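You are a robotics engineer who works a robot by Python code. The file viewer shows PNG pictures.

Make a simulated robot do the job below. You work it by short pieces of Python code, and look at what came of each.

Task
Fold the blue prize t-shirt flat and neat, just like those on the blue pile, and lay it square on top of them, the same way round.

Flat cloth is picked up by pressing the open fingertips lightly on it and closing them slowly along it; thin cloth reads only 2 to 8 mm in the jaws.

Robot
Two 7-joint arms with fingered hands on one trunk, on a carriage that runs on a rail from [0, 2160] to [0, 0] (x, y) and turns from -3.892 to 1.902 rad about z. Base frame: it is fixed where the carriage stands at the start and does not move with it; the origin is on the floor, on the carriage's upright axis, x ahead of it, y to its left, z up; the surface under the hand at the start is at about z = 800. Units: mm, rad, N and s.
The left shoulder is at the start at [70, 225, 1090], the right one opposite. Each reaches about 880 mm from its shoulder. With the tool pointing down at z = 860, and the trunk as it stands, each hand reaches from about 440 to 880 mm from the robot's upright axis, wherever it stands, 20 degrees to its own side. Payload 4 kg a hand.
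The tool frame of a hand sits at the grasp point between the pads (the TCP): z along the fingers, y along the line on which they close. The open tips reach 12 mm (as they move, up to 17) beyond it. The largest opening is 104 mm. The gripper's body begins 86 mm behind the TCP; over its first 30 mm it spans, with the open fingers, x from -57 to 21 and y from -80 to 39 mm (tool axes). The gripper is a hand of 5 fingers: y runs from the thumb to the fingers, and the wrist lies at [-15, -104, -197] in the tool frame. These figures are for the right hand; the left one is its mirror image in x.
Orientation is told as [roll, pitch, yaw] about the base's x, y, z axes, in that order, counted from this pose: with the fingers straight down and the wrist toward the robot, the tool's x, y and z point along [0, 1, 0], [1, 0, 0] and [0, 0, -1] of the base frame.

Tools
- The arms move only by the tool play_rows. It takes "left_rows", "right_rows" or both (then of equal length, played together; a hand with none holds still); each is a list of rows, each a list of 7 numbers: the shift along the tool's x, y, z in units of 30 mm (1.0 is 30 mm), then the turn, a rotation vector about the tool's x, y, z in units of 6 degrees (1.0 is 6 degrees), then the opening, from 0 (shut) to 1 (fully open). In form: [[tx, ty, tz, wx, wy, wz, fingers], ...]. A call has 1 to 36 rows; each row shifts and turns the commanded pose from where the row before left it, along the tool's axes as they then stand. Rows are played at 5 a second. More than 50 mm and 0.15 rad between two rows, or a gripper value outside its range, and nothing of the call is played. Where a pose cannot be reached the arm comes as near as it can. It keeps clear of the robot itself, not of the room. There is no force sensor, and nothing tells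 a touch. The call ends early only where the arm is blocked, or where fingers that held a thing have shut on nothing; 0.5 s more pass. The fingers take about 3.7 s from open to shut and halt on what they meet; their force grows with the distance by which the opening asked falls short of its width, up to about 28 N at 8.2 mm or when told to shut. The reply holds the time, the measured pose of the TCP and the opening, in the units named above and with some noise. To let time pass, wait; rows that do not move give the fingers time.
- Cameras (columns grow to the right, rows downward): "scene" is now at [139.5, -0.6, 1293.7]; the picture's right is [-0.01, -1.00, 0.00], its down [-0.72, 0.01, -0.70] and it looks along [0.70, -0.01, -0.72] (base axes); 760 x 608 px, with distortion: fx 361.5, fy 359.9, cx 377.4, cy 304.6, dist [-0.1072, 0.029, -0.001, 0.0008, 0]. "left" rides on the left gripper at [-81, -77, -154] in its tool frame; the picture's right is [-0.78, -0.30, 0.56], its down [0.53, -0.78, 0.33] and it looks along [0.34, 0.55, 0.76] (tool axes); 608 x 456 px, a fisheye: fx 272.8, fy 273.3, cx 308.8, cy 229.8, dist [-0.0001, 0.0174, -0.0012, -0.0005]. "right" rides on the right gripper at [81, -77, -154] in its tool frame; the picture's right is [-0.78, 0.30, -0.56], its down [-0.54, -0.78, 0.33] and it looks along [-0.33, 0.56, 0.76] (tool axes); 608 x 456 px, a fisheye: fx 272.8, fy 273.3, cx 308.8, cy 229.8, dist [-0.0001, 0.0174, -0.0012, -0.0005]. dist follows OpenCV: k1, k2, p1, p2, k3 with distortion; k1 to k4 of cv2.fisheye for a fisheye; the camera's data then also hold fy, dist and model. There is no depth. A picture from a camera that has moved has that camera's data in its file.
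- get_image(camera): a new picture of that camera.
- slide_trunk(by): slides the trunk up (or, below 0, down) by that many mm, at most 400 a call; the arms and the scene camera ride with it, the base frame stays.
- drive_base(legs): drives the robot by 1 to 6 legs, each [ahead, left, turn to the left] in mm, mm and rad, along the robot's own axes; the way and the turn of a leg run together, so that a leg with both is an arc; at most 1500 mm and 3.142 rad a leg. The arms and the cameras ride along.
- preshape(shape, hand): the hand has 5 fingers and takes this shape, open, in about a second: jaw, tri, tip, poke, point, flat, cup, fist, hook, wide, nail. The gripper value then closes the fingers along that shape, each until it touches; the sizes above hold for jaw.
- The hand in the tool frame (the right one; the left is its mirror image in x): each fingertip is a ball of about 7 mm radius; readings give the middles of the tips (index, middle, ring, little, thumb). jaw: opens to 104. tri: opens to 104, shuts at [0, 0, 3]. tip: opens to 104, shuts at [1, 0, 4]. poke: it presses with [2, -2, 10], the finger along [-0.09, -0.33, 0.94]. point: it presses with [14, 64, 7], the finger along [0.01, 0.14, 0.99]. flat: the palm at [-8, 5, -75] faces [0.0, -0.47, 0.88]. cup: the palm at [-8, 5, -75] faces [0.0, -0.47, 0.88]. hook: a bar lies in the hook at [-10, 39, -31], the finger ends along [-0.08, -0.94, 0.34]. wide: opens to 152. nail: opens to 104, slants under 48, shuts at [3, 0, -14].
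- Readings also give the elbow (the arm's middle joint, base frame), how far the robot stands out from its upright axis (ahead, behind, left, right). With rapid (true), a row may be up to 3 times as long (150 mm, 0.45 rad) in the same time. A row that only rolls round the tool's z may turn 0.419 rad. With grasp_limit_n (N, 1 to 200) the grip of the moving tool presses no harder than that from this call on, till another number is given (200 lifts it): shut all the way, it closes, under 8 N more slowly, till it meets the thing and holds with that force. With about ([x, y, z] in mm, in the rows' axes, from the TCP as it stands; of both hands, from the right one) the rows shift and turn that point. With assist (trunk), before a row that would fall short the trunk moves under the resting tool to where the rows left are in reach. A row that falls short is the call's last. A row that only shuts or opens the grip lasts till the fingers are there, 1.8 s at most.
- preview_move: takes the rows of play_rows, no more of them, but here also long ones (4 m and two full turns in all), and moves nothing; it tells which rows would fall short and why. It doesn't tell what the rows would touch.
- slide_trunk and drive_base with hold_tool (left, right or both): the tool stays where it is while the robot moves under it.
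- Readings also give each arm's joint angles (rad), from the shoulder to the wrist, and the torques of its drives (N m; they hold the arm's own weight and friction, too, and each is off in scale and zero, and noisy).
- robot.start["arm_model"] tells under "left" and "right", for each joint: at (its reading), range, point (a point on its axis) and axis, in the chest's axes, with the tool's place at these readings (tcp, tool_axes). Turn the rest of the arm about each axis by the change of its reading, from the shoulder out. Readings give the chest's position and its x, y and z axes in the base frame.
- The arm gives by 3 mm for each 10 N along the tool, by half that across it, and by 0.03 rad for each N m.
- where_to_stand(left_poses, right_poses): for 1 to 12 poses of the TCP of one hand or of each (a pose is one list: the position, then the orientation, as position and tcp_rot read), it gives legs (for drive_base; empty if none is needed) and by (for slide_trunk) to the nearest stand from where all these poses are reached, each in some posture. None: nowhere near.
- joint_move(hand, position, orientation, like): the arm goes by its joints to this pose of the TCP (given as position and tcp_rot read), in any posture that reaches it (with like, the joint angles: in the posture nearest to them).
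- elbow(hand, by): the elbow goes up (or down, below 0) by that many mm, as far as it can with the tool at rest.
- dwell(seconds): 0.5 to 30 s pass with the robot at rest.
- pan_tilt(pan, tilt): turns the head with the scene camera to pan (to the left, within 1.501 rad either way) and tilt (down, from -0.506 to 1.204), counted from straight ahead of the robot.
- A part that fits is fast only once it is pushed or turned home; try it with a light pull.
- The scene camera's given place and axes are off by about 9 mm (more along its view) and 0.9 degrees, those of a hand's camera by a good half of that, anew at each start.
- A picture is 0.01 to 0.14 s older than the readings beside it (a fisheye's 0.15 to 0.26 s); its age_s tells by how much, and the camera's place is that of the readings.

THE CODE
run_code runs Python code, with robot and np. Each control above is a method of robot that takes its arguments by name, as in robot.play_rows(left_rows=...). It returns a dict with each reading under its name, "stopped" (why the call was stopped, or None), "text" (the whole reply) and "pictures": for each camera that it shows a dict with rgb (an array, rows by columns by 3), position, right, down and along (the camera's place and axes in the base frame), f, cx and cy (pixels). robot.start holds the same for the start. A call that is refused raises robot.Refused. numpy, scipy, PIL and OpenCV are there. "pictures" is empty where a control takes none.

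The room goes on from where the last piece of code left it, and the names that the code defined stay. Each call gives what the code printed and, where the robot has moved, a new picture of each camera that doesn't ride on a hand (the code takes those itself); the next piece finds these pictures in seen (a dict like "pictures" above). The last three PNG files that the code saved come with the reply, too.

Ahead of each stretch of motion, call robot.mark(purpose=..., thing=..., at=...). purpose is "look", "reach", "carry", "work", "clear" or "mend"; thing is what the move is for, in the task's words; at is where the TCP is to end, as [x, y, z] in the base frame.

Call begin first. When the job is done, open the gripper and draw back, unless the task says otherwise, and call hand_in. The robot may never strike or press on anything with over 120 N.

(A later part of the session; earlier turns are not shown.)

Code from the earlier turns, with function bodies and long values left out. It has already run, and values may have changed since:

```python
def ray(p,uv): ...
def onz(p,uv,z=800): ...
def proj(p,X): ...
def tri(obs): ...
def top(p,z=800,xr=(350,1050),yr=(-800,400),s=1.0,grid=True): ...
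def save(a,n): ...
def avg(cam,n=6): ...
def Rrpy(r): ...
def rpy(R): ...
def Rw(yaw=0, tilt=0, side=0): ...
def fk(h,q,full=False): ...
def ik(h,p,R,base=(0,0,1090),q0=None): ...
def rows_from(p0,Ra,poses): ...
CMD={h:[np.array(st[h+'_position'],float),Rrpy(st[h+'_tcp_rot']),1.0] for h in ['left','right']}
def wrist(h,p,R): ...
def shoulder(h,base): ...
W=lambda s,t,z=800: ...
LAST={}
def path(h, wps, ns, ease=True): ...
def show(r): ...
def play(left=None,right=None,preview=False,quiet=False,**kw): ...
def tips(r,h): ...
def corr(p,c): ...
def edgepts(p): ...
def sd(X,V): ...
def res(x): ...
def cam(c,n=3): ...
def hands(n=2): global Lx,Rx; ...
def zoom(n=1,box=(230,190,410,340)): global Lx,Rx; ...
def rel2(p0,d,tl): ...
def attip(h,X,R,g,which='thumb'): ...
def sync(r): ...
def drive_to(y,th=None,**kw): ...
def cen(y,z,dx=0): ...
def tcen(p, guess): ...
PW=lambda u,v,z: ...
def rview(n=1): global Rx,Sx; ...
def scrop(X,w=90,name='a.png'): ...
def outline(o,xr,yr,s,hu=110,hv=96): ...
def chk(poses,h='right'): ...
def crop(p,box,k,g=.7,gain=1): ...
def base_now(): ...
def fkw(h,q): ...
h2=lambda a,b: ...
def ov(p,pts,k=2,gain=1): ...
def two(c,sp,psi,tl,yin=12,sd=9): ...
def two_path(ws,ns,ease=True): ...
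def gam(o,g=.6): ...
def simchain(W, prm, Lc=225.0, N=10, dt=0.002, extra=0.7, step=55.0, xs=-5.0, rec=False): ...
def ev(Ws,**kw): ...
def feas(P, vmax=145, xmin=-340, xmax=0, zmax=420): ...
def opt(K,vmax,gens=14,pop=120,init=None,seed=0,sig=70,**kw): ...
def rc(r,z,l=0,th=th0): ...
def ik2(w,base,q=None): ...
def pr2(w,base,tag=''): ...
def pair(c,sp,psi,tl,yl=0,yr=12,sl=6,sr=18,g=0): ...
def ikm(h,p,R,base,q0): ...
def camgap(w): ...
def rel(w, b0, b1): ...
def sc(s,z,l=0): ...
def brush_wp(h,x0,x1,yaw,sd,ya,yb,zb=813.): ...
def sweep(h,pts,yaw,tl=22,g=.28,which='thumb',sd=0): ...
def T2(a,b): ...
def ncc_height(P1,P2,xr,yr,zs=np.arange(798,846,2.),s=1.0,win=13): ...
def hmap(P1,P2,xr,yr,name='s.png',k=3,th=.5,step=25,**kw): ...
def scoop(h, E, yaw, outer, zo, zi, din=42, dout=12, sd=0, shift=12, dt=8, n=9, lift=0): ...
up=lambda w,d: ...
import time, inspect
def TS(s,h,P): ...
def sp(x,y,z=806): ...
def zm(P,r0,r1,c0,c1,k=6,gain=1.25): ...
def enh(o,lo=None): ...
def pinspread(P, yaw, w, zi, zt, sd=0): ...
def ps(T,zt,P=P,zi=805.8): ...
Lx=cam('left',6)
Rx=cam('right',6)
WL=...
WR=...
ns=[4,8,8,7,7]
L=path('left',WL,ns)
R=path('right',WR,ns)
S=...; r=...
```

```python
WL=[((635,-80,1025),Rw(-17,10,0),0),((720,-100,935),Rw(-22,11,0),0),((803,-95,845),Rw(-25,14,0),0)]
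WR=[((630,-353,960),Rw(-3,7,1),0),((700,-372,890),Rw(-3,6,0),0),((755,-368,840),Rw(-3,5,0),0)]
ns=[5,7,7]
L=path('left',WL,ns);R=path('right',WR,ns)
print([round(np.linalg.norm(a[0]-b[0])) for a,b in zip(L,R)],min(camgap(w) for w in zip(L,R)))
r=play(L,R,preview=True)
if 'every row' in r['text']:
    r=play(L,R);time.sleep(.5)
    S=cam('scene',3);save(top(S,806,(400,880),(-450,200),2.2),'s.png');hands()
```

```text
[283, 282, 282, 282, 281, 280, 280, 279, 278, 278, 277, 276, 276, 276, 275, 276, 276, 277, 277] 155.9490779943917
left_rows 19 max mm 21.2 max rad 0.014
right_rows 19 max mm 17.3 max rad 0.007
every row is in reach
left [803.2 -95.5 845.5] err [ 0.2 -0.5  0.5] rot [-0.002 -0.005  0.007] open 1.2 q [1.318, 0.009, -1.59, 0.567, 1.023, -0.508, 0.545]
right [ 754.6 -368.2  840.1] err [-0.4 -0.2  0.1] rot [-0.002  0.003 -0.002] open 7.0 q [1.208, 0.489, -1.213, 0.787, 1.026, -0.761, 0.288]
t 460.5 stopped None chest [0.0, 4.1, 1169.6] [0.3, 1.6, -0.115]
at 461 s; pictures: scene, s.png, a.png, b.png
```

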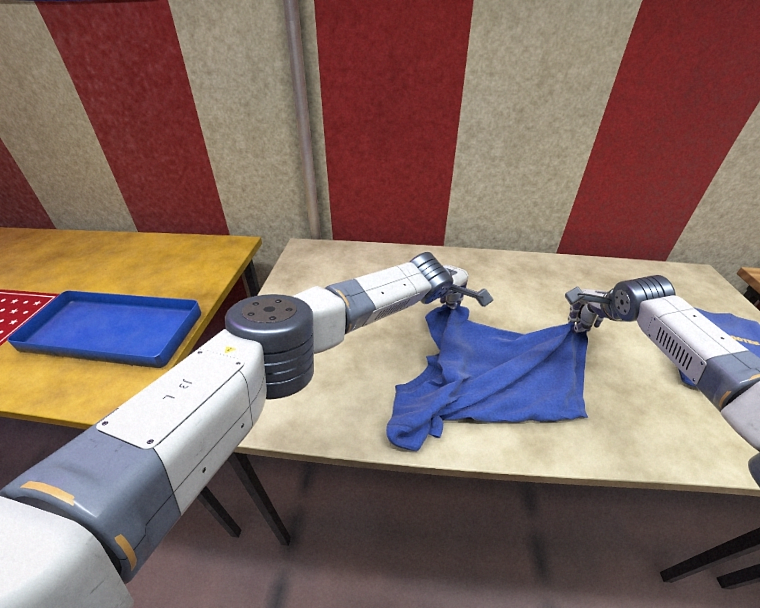

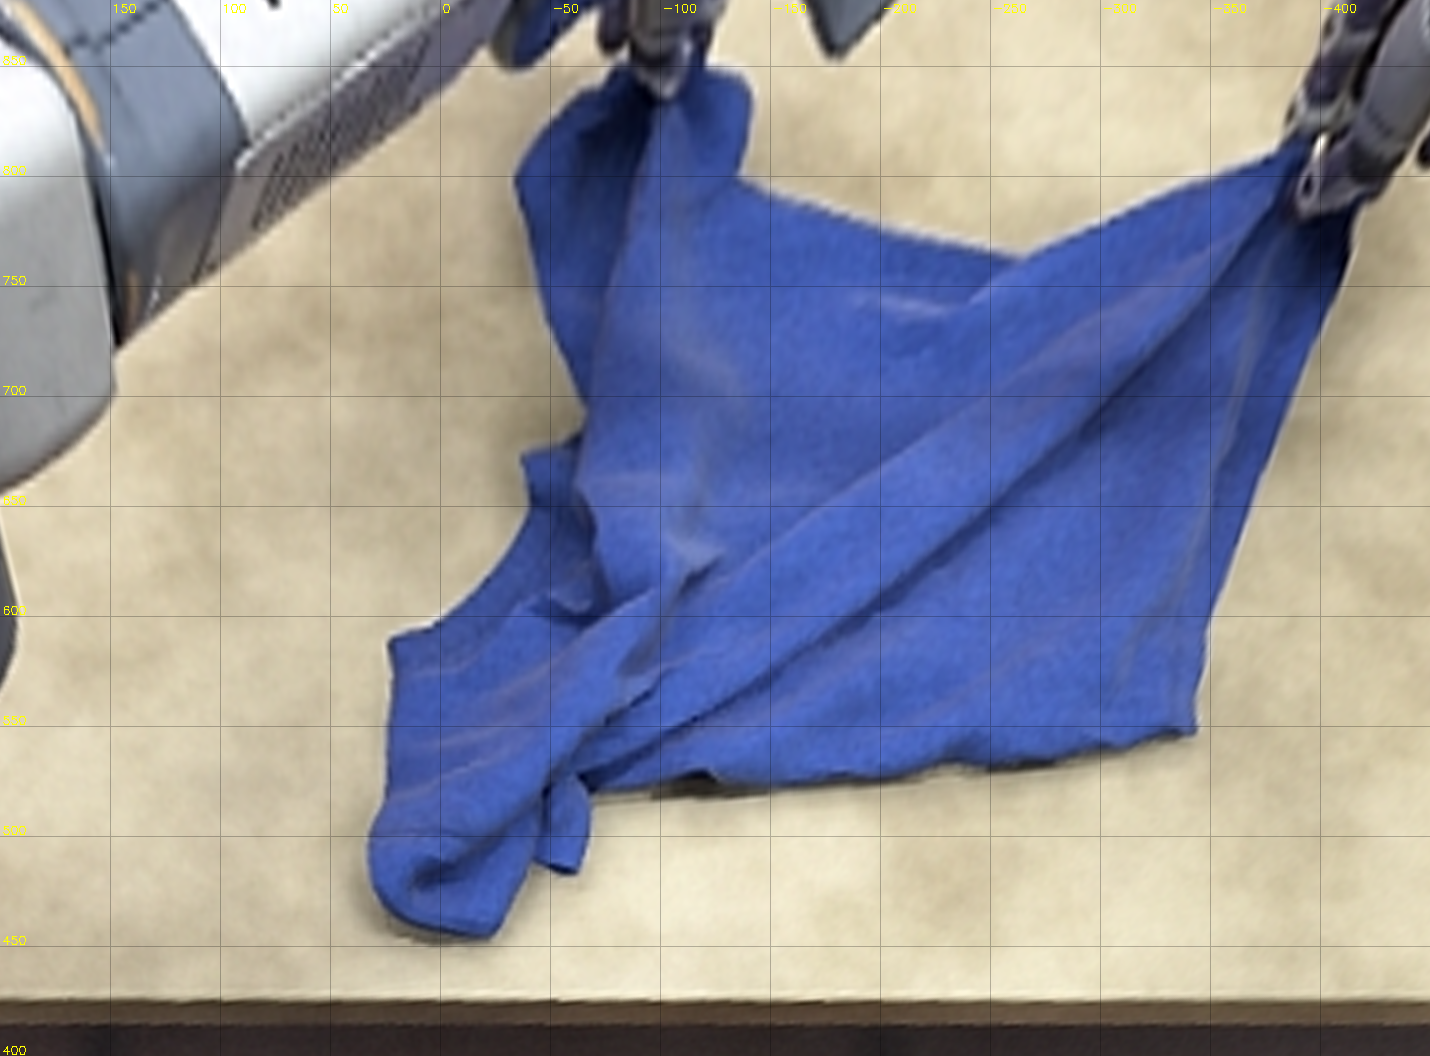

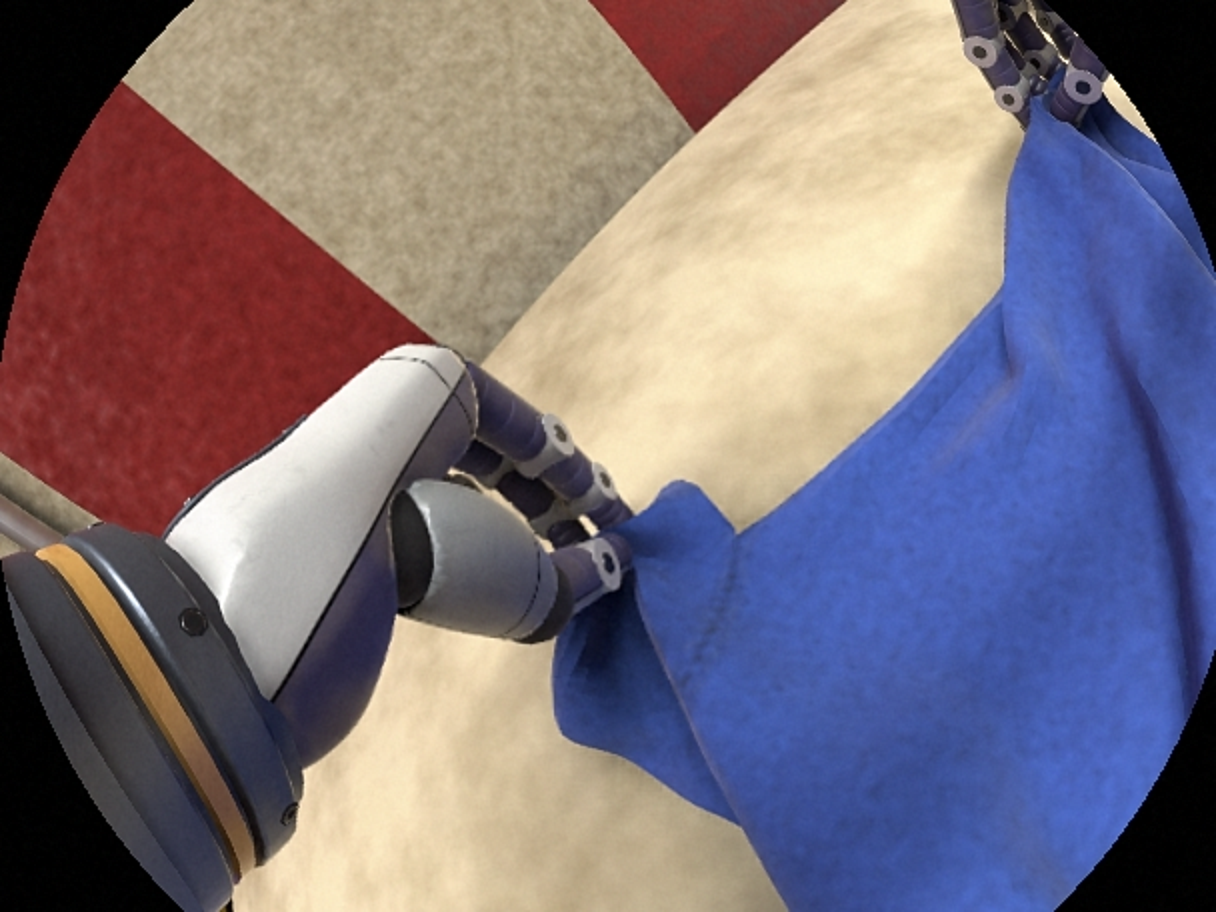

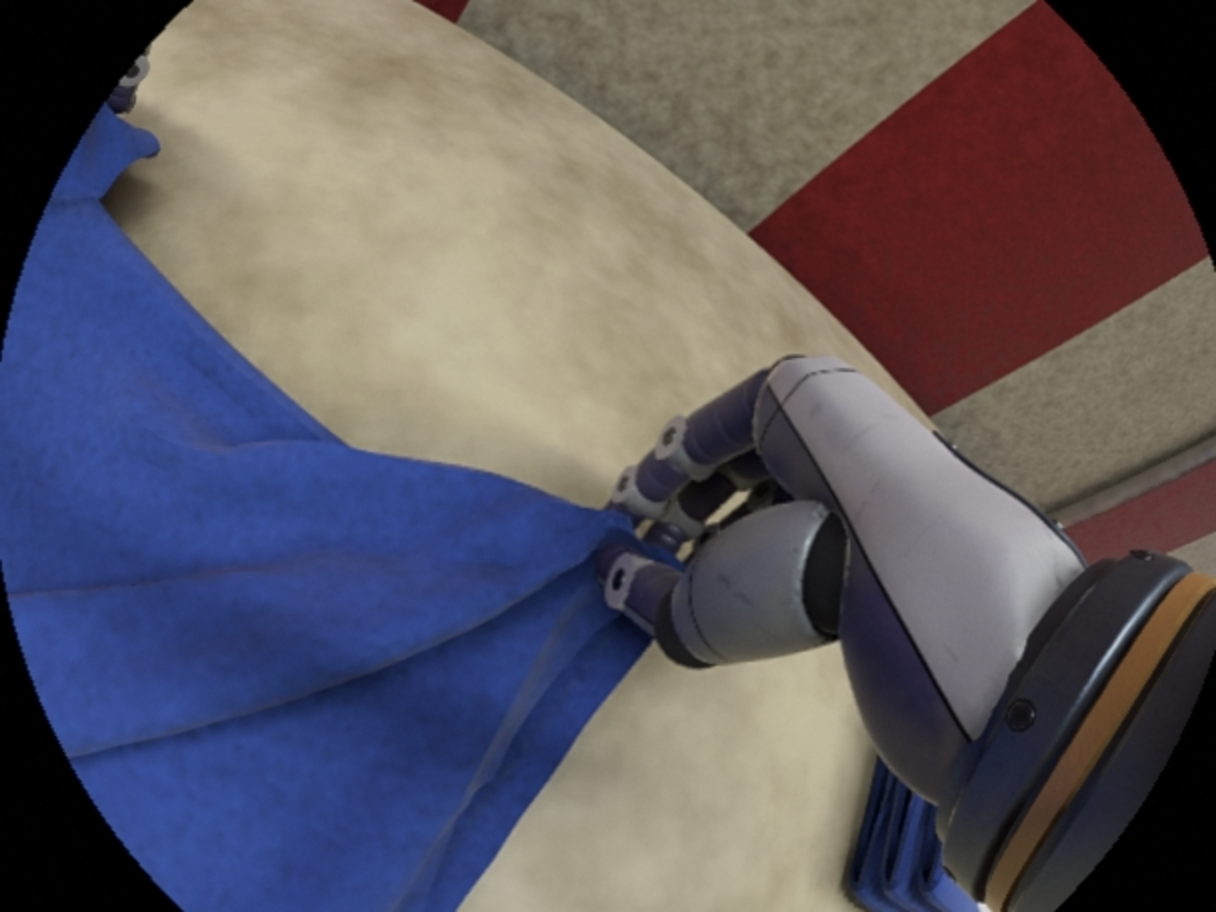

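```python
for uv in [(505,368),(420,392),(370,402),(320,412),(290,287),(517,340)]:
    d=ray(S,[uv])[0];print(uv,[(S['position']+d*(x-S['position'][0])/d[0]).round() for x in (470,505,540)])
S=cam('scene',8);Rx=cam('right',8);Lx=cam('left',6)
save(zm(S,290,465,375,605,6,1.2),'s.png')
o=top(Rx,812,(560,820),(-420,-150),4,False);save(enh(o),'a.png')
Z,C=hmap(Rx,S,(520,820),(-420,-80),name='b.png',k=4,step=15)
```

```text
(505, 368) [array([ 470., -123., 1020.]), array([ 505., -138.,  979.]), array([ 540., -153.,  939.])]
(420, 392) [array([470., -16., 953.]), array([505., -19., 905.]), array([540., -23., 857.])]
(370, 402) [array([470.,  58., 916.]), array([505.,  63., 864.]), array([540.,  68., 813.])]
(320, 412) [array([470., 141., 874.]), array([505., 155., 817.]), array([540., 169., 761.])]
(290, 287) [array([ 470.,  150., 1133.]), array([ 505.,  164., 1105.]), array([ 540.,  179., 1077.])]
(517, 340) [array([ 470., -125., 1074.]), array([ 505., -141., 1039.]), array([ 540., -156., 1004.])]
at 461 s; pictures: s.png, a.png, b.png
```

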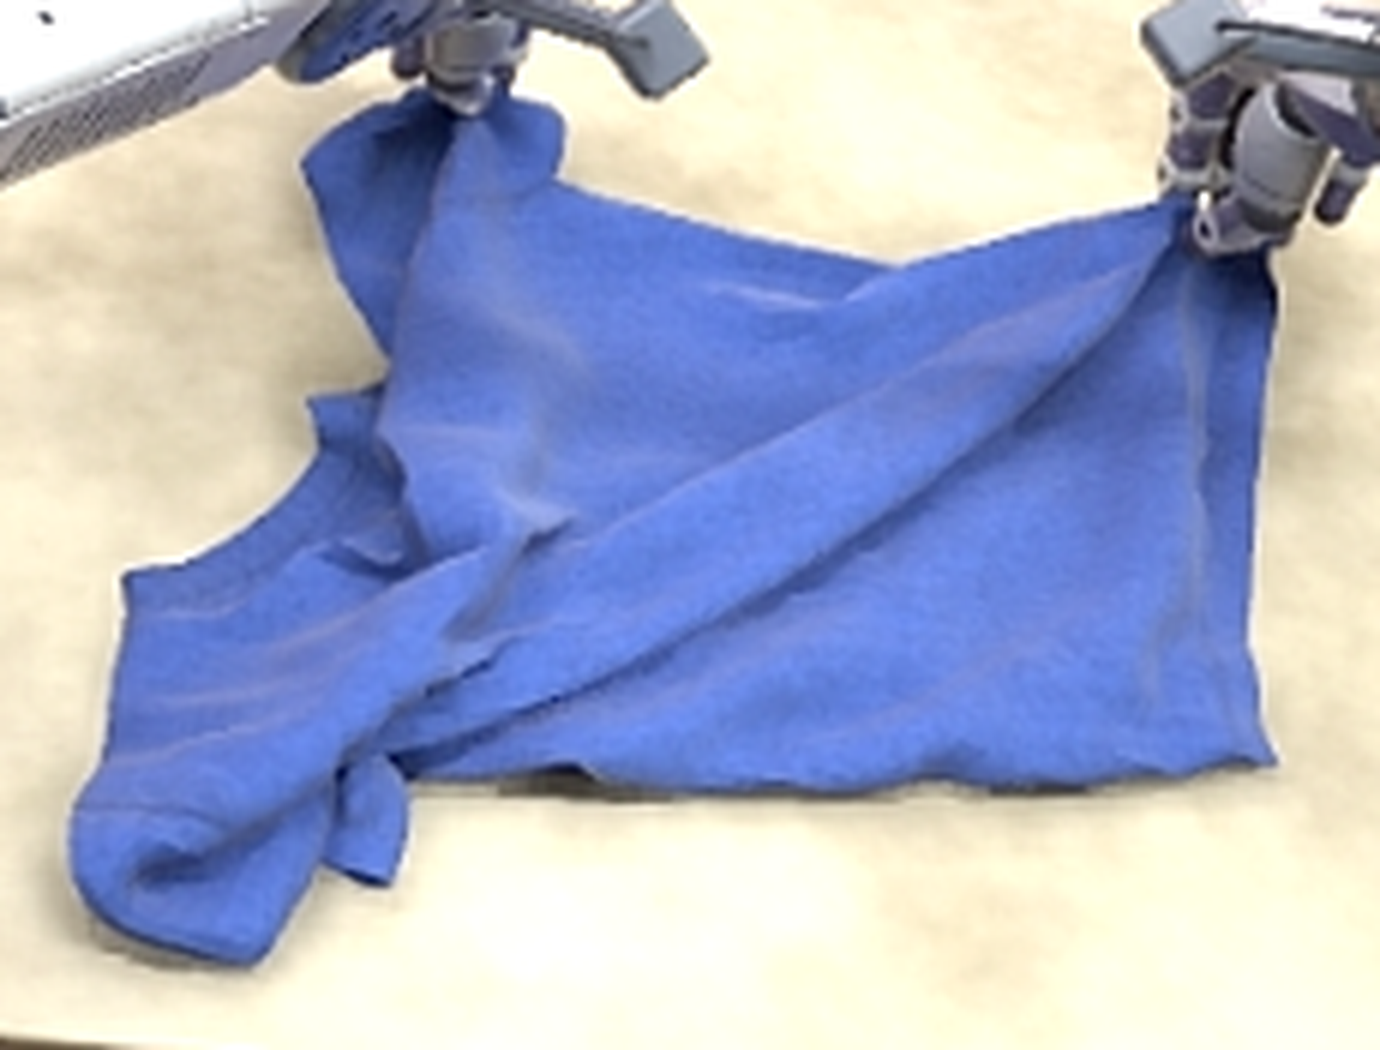

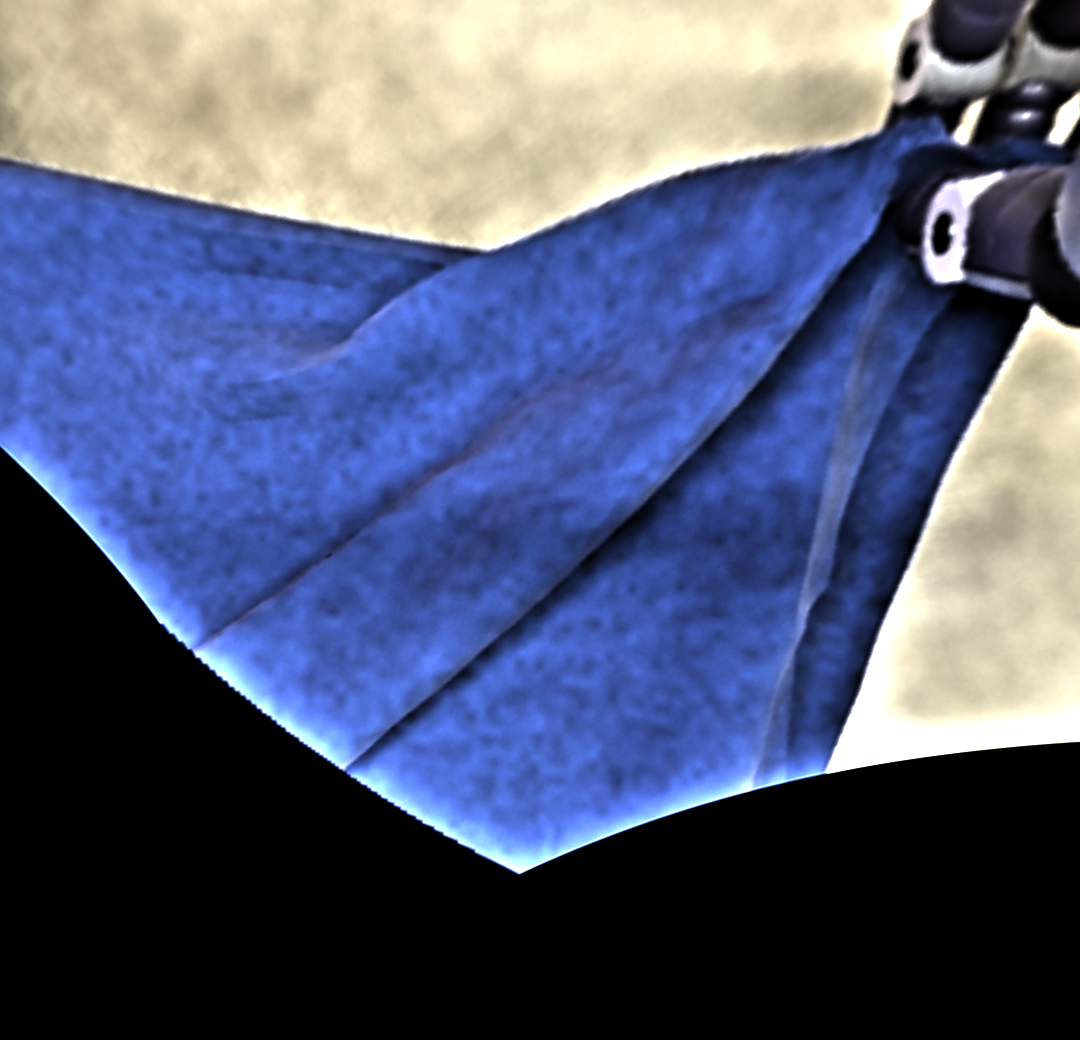

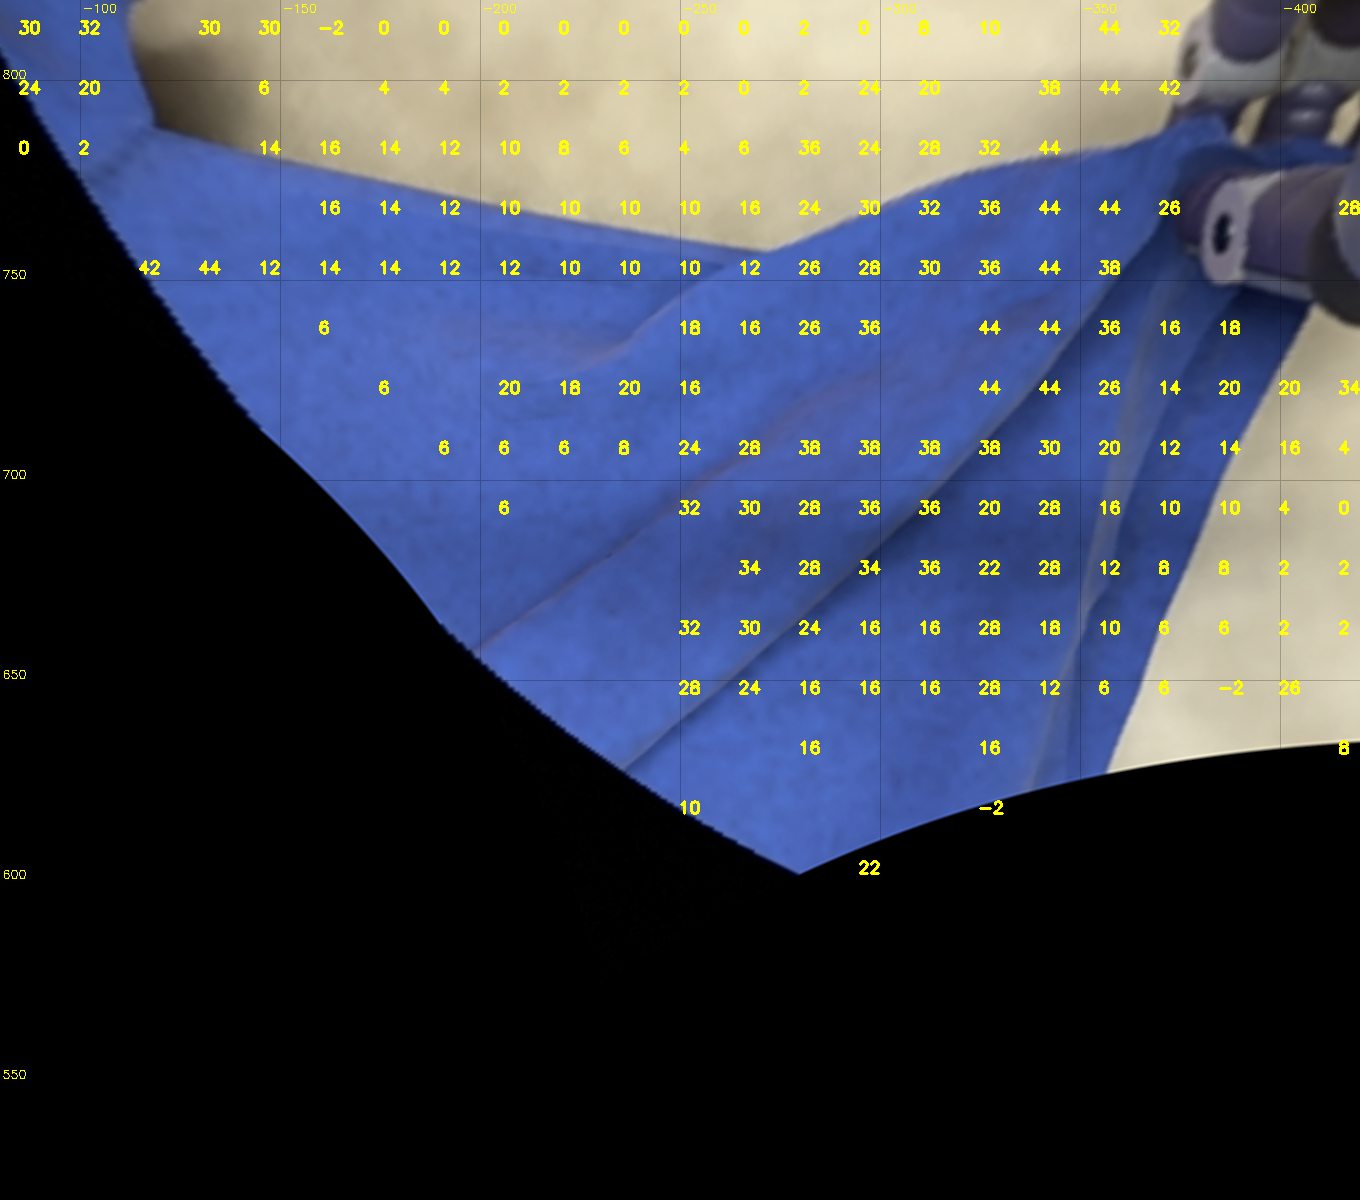

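```python
robot.mark(purpose='mend',thing='far sleeve of the blue prize t-shirt',at=[795,-180,832])
L=path('left',[((778,-100,905),Rw(-27,14,0),0)],[6]);R=path('right',[((722,-405,840),Rw(-6,10,0),0)],[6])
r=play(L,R,preview=True)
if 'every row' in r['text']:
    r=play(L,R)
    r=drive_to(1.6,-0.3,hold_tool='both')
    L=path('left',[((775,-160,895),Rw(-33,14,0),0),((797,-182,832),Rw(-36,14,0),0)],[5,6]);print(chk(L,'left'),camgap((L[-1],CMD['right'])))
```

```text
left_rows 6 max mm 13.3 max rad 0.007
right_rows 6 max mm 10.1 max rad 0.021
every row is in reach
left [ 777.6 -101.3  905.4] err [-0.4 -1.3  0.4] rot [-0.003 -0.005  0.003] open 1.2 q [1.422, 0.145, -1.62, 0.895, 0.96, -0.642, 0.71]
right [ 721.5 -405.3  840.6] err [-0.5 -0.3  0.6] rot [-0.004  0.004  0.001] open 7.0 q [1.121, 0.682, -1.199, 1.063, 0.871, -0.712, 0.499]
t 462.5 stopped None chest [0.1, 4.1, 1169.6] [0.3, 1.6, -0.115]
left [ 777.7 -100.4  905.3] err [0. 0. 0.] rot [0. 0. 0.] open 1.2 q [1.431, 0.473, -1.634, 1.182, 0.833, -0.714, 0.906]
right [ 721.8 -404.8  840.8] err [0. 0. 0.] rot [0. 0. 0.] open 7.0 q [1.206, 0.337, -1.234, 0.759, 0.958, -0.663, 0.307]
t 464.8 stopped None chest [0.0, 4.3, 1169.5] [-0.1, 5.9, -0.299]
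every row is in reach 135.92157989913466
at 465 s; pictures: scene
```

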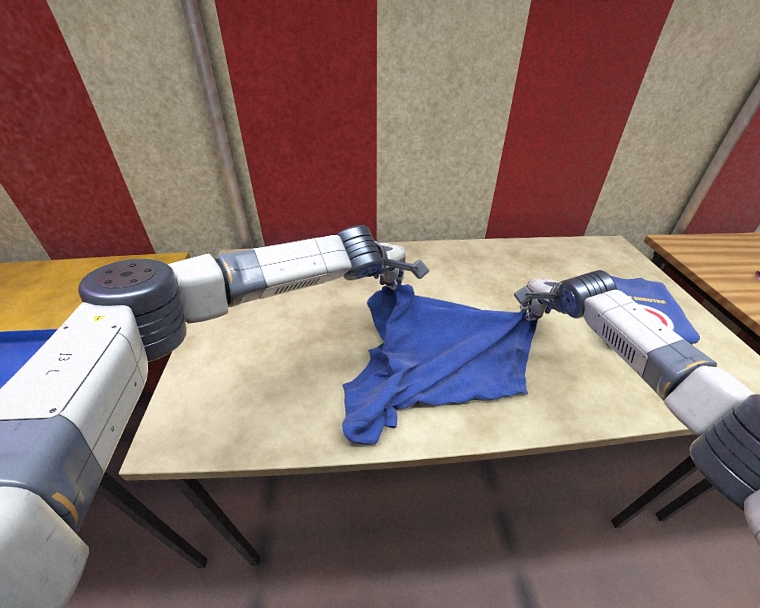

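```python
r=play(left=L);time.sleep(.5)
S=cam('scene',4);save(top(S,808,(420,880),(-450,120),2.5),'s.png');hands()
```

```text
left [ 797.6 -181.6  832.2] err [0.6 0.4 0.2] rot [-0.001 -0.006  0.006] open 1.2 q [1.299, 0.133, -1.581, 0.611, 1.136, -0.456, 0.393]
right [ 721.7 -405.   840.8] err [-0.1 -0.2  0. ] rot [0. 0. 0.] open 7.0 q [1.206, 0.337, -1.234, 0.759, 0.956, -0.665, 0.309]
t 467.9 stopped None chest [0.0, 4.0, 1169.5] [-0.1, 5.9, -0.3]
at 468 s; pictures: scene, s.png, a.png, b.png
```

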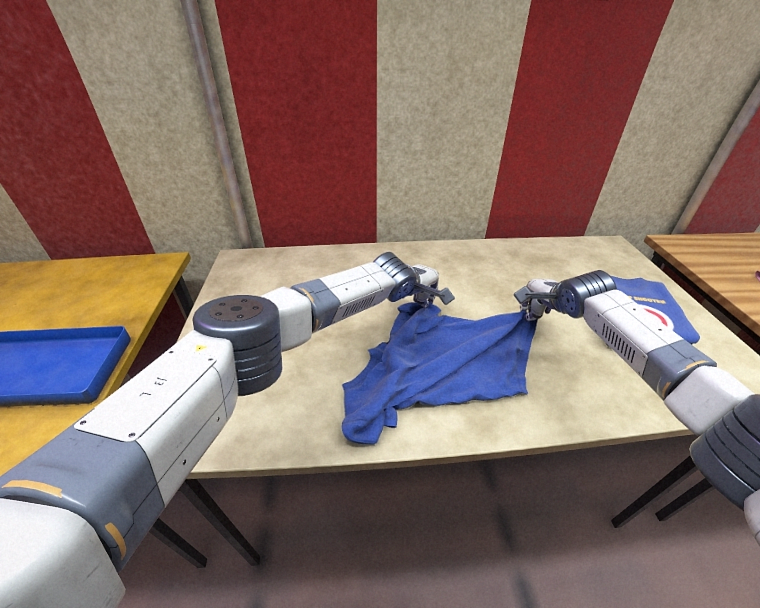

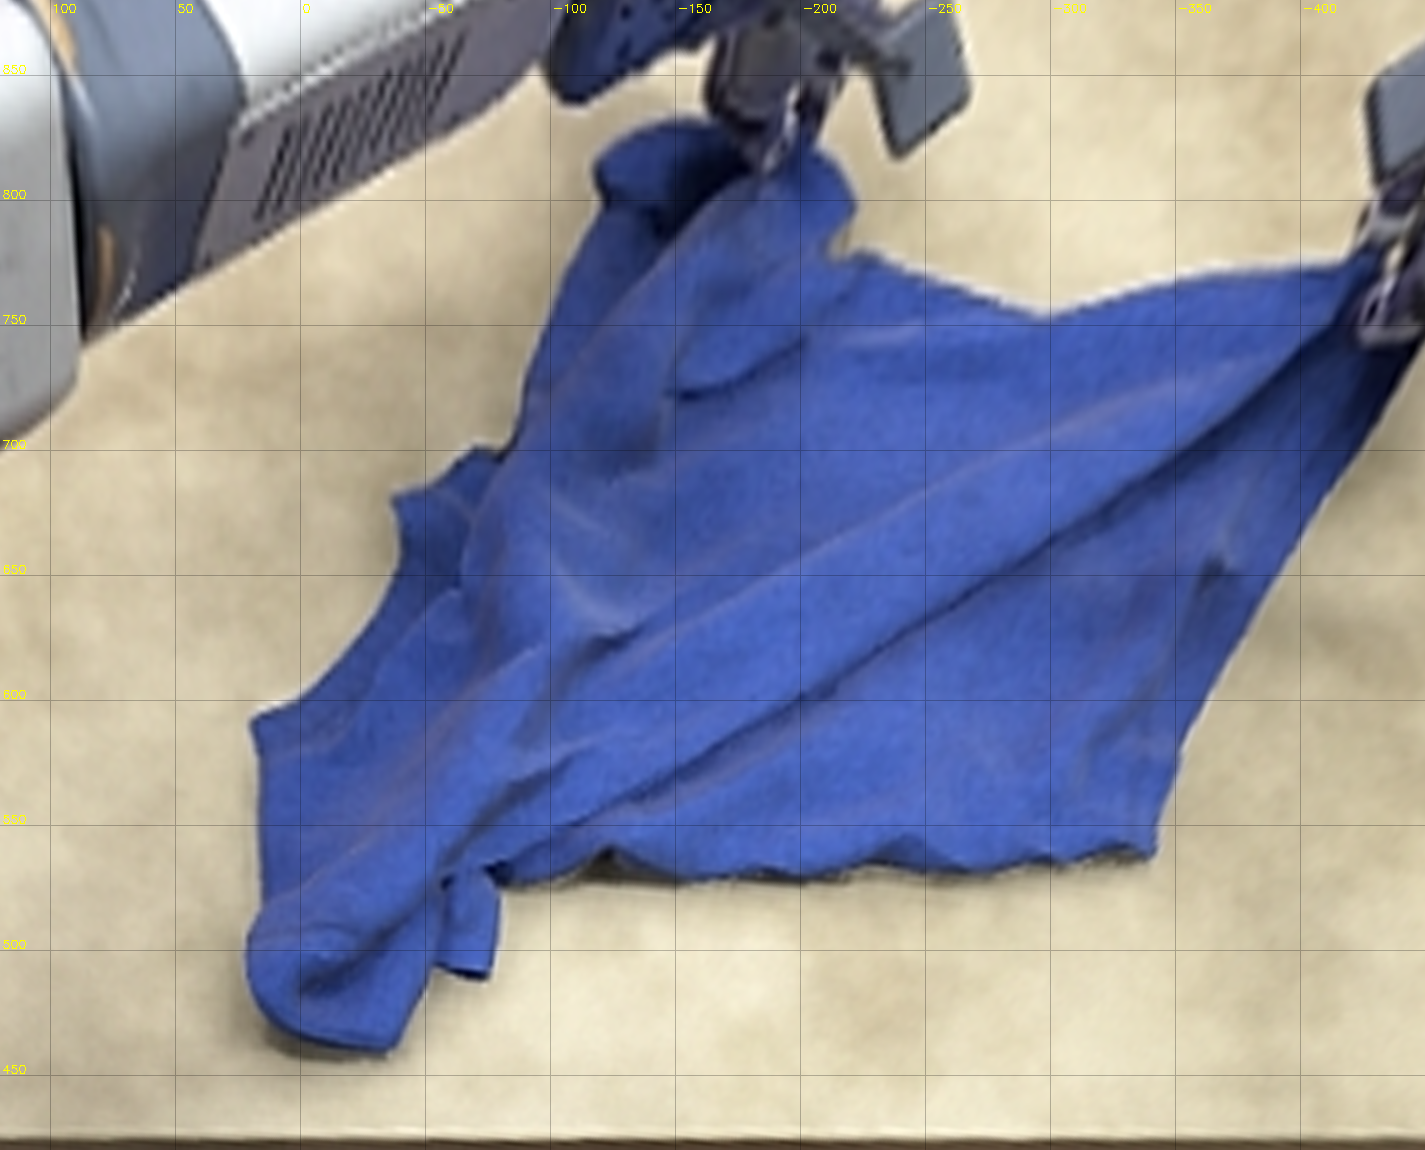

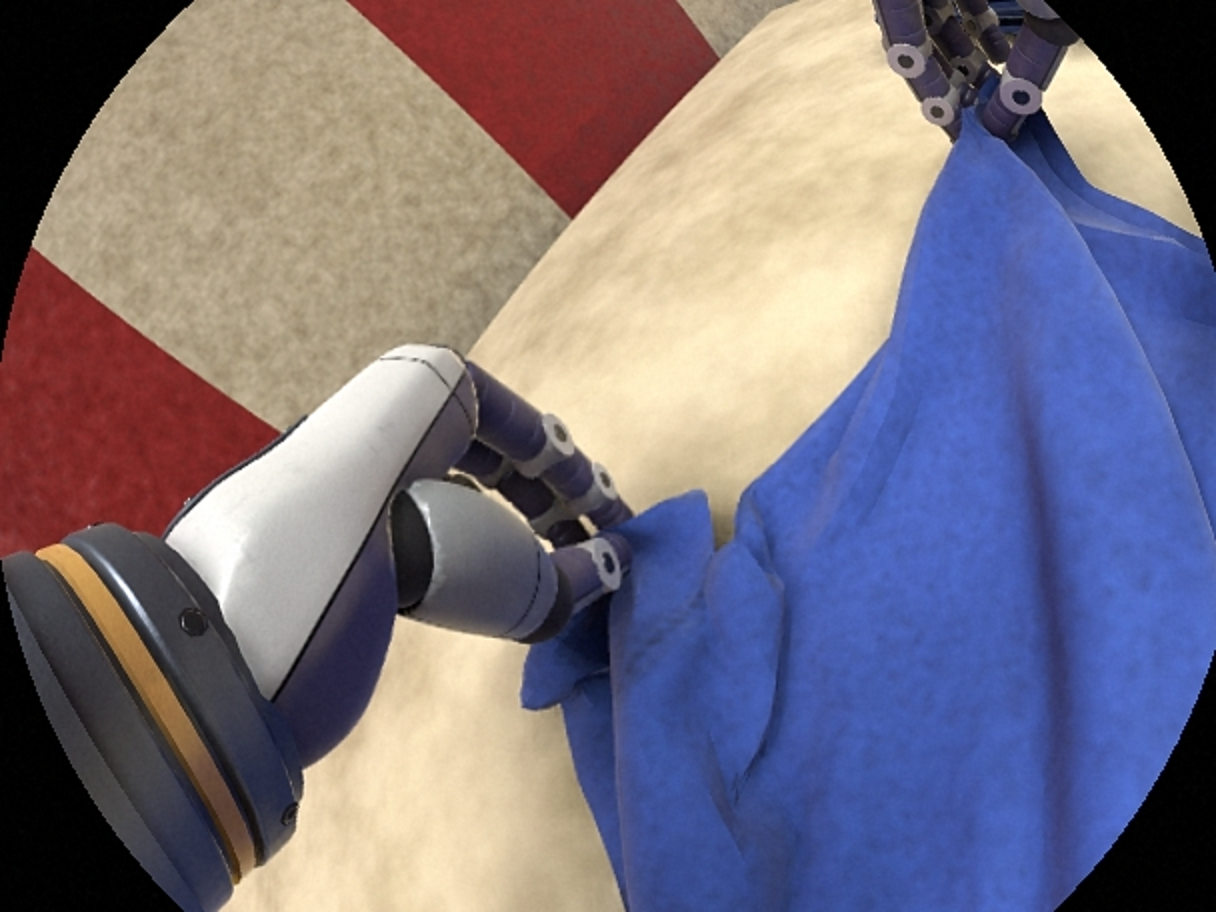

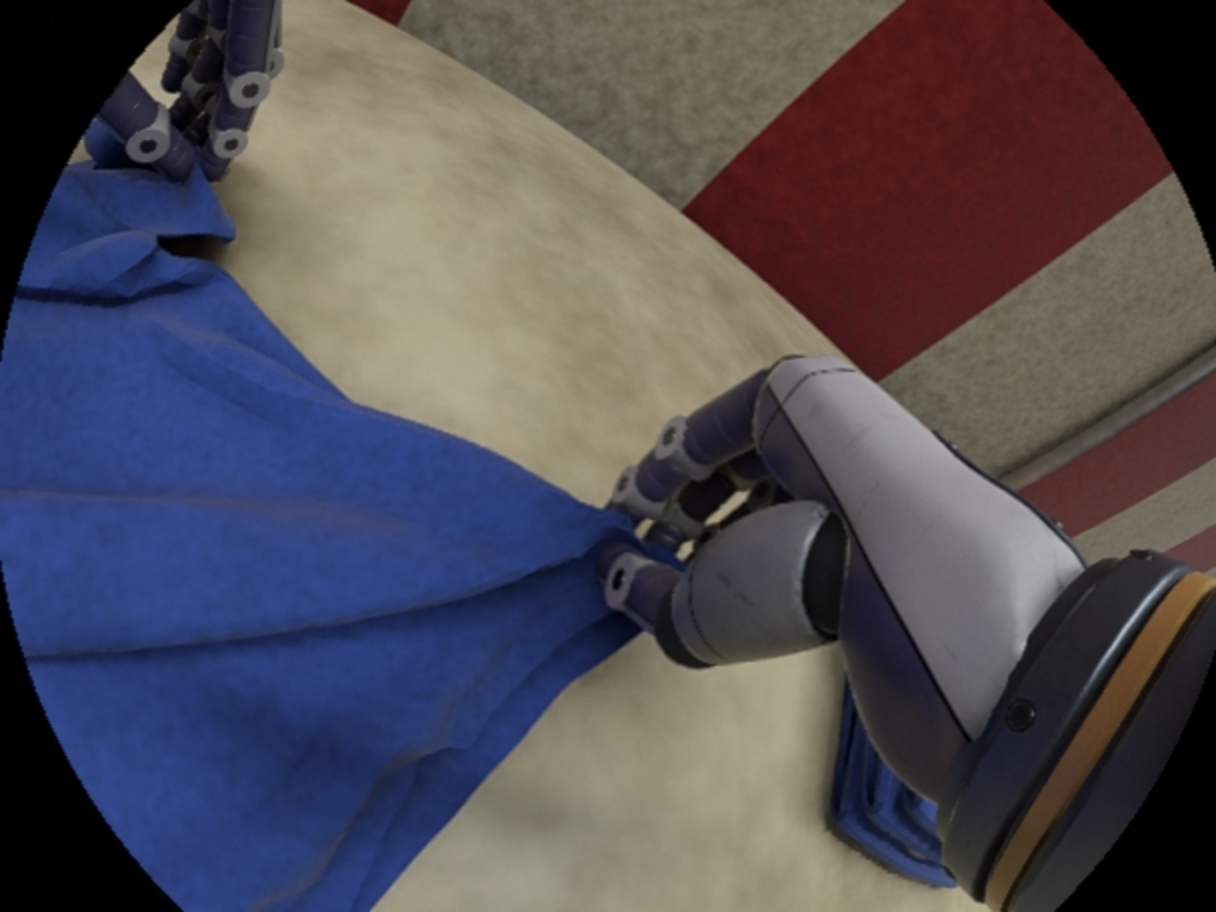

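```python
robot.mark(purpose='mend',thing='far sleeve of the blue prize t-shirt',at=[590,-205,850])
L=path('left',[((775,-190,915),Rw(-33,12,0),0),((690,-205,930),Rw(-28,10,0),0),((590,-208,852),Rw(-25,8,0),0)],[5,5,7]);print(chk(L,'left'),min(camgap((l,CMD['right'])) for l in L))
r=play(left=L);time.sleep(.5)
S=cam('scene',4);save(top(S,808,(420,880),(-450,120),2.5),'s.png');hands()
```

```text
every row is in reach 130.88800770832844
left [ 589.8 -208.2  852. ] err [-0.2 -0.2  0. ] rot [-0.003  0.001 -0.002] open 1.2 q [1.389, 0.281, -1.74, 1.545, 0.599, -1.124, 1.438]
right [ 721.7 -404.8  840.8] err [-0.1  0.   0. ] rot [0. 0. 0.] open 7.0 q [1.206, 0.337, -1.234, 0.759, 0.956, -0.665, 0.309]
t 472.0 stopped None chest [0.0, 4.2, 1169.4] [-0.1, 5.9, -0.3]
at 473 s; pictures: scene, s.png, a.png, b.png
```

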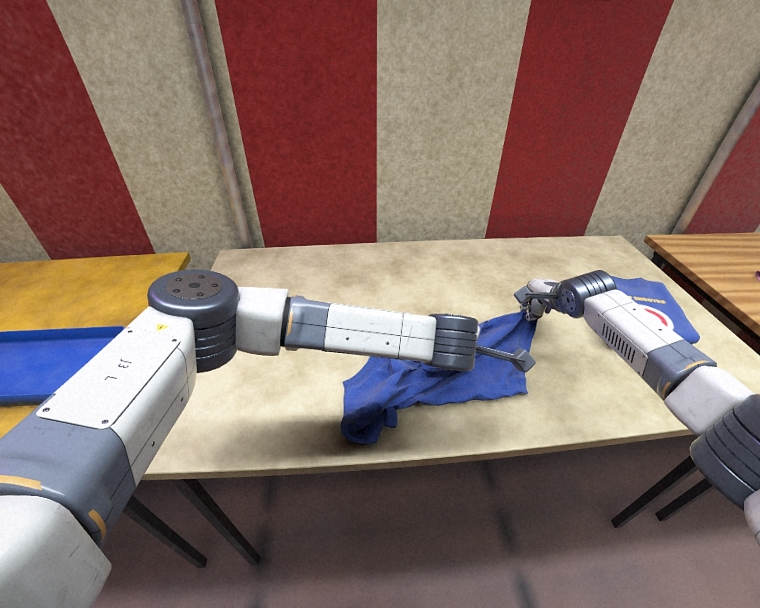

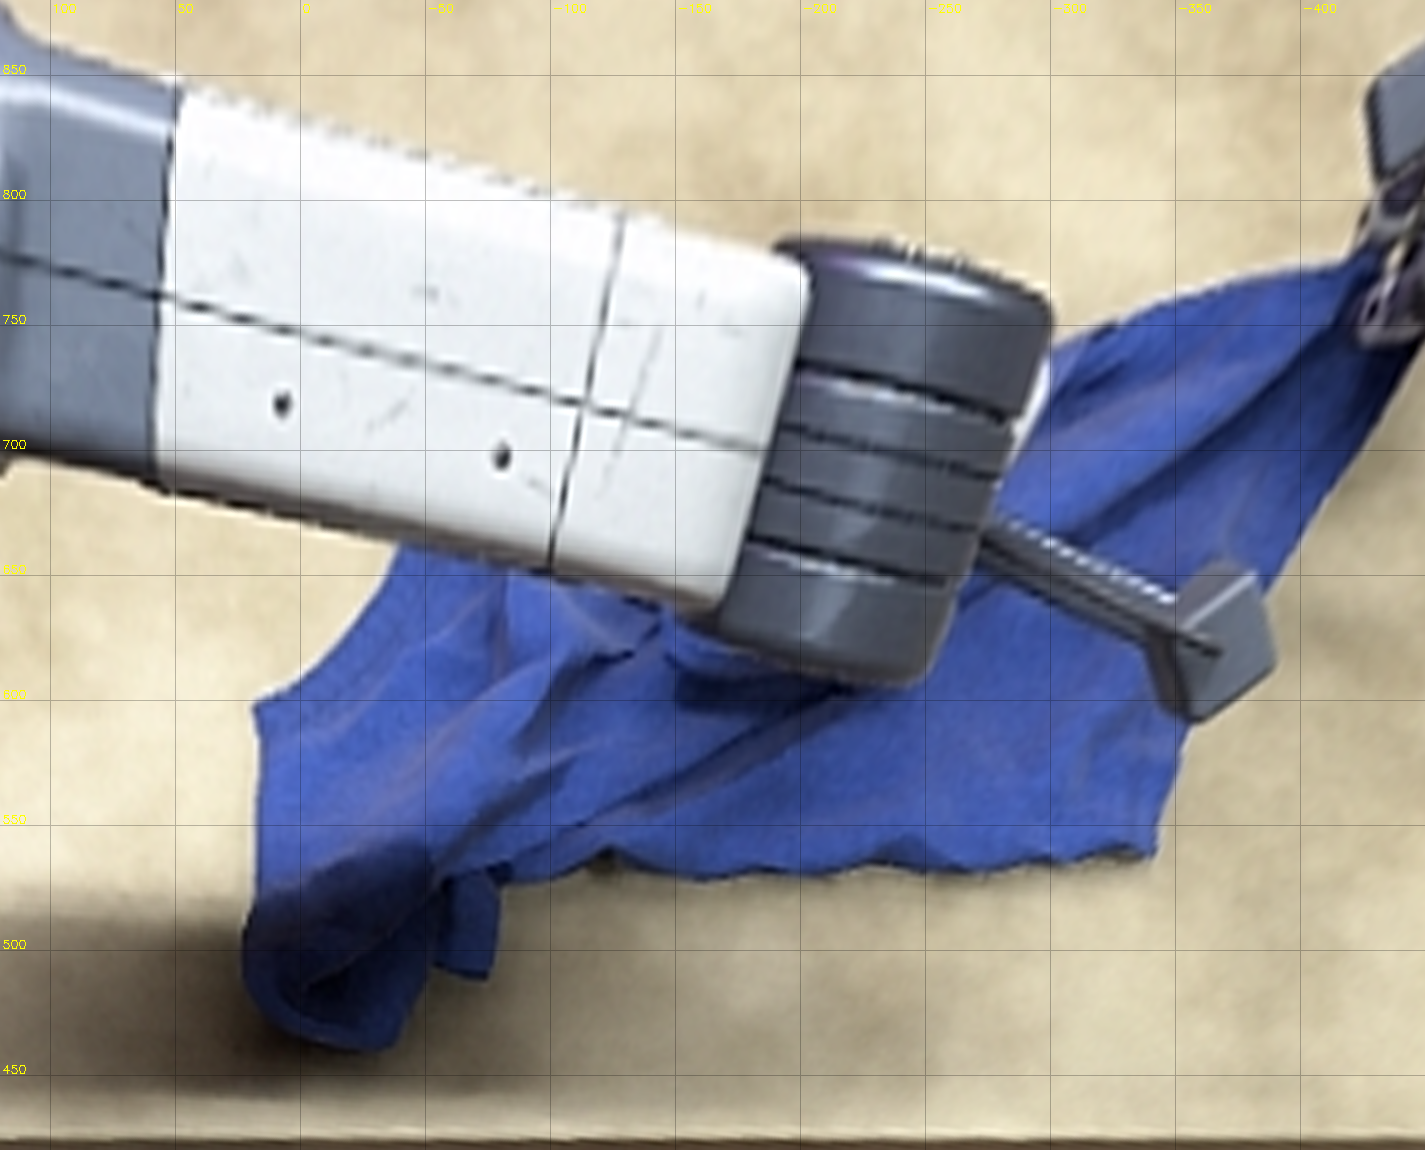

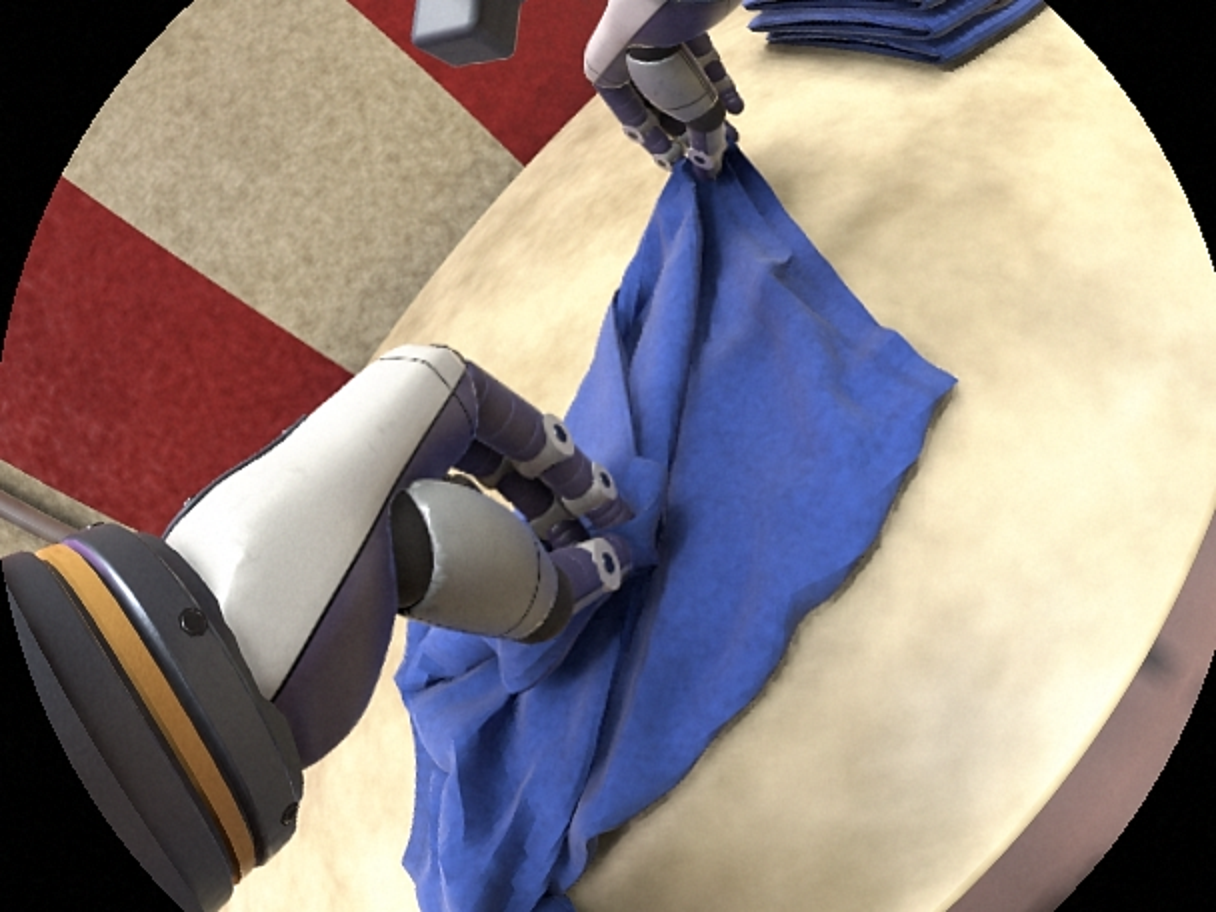

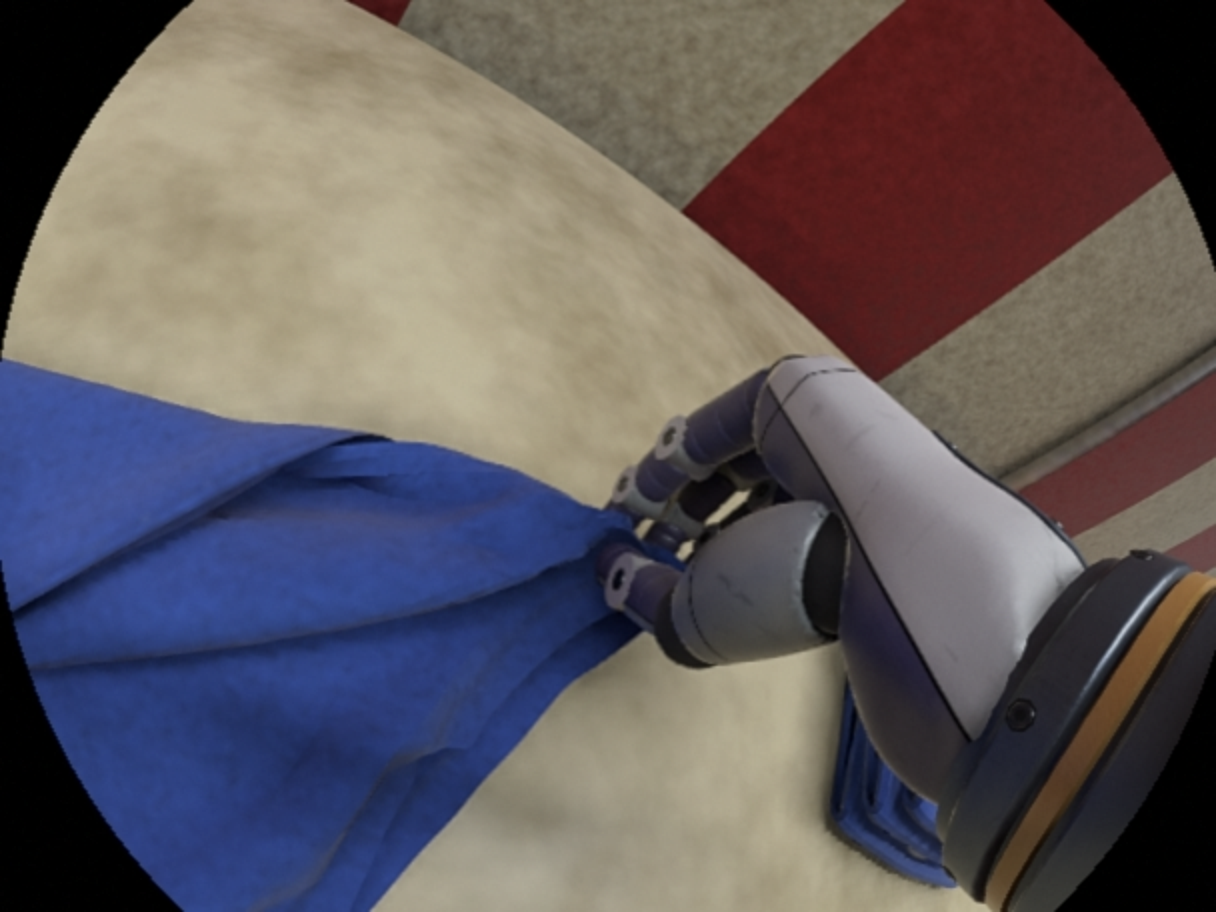

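```python
l0=CMD['left'][0]
robot.mark(purpose='reach',thing='far shoulder of the blue prize t-shirt',at=[690,-25,880])
L=path('left',[(l0+[-4,2,0],Rw(-25,8,0),.25),(l0+[-5,5,40],Rw(-22,6,0),.36),((650,-90,905),Rw(-8,3,0),.42),((700,-20,880),Rw(5,1,0),.42)],[3,3,5,5]);print(chk(L,'left'))
r=play(left=L);time.sleep(.5)
S=cam('scene',4);save(top(S,808,(420,880),(-450,120),2.5),'s.png');hands(3)
Z,C=hmap(Lx,S,(560,760),(-200,40),name='b.png',k=5,step=12,zs=np.arange(798,870,2.))
```

```text
every row is in reach
left [700.1 -20.5 880.1] err [ 0.1 -0.5  0.1] rot [-0.005  0.001 -0.001] open 42.9 q [1.447, 0.583, -1.665, 1.484, 0.813, -1.267, 1.464]
right [ 721.6 -405.   840.7] err [-0.2 -0.2 -0.1] rot [0. 0. 0.] open 7.0 q [1.206, 0.337, -1.234, 0.757, 0.958, -0.663, 0.309]
t 476.6 stopped None chest [-0.1, 4.1, 1170.1] [-0.1, 5.9, -0.3]
at 477 s; pictures: scene, s.png, a.png, b.png
```

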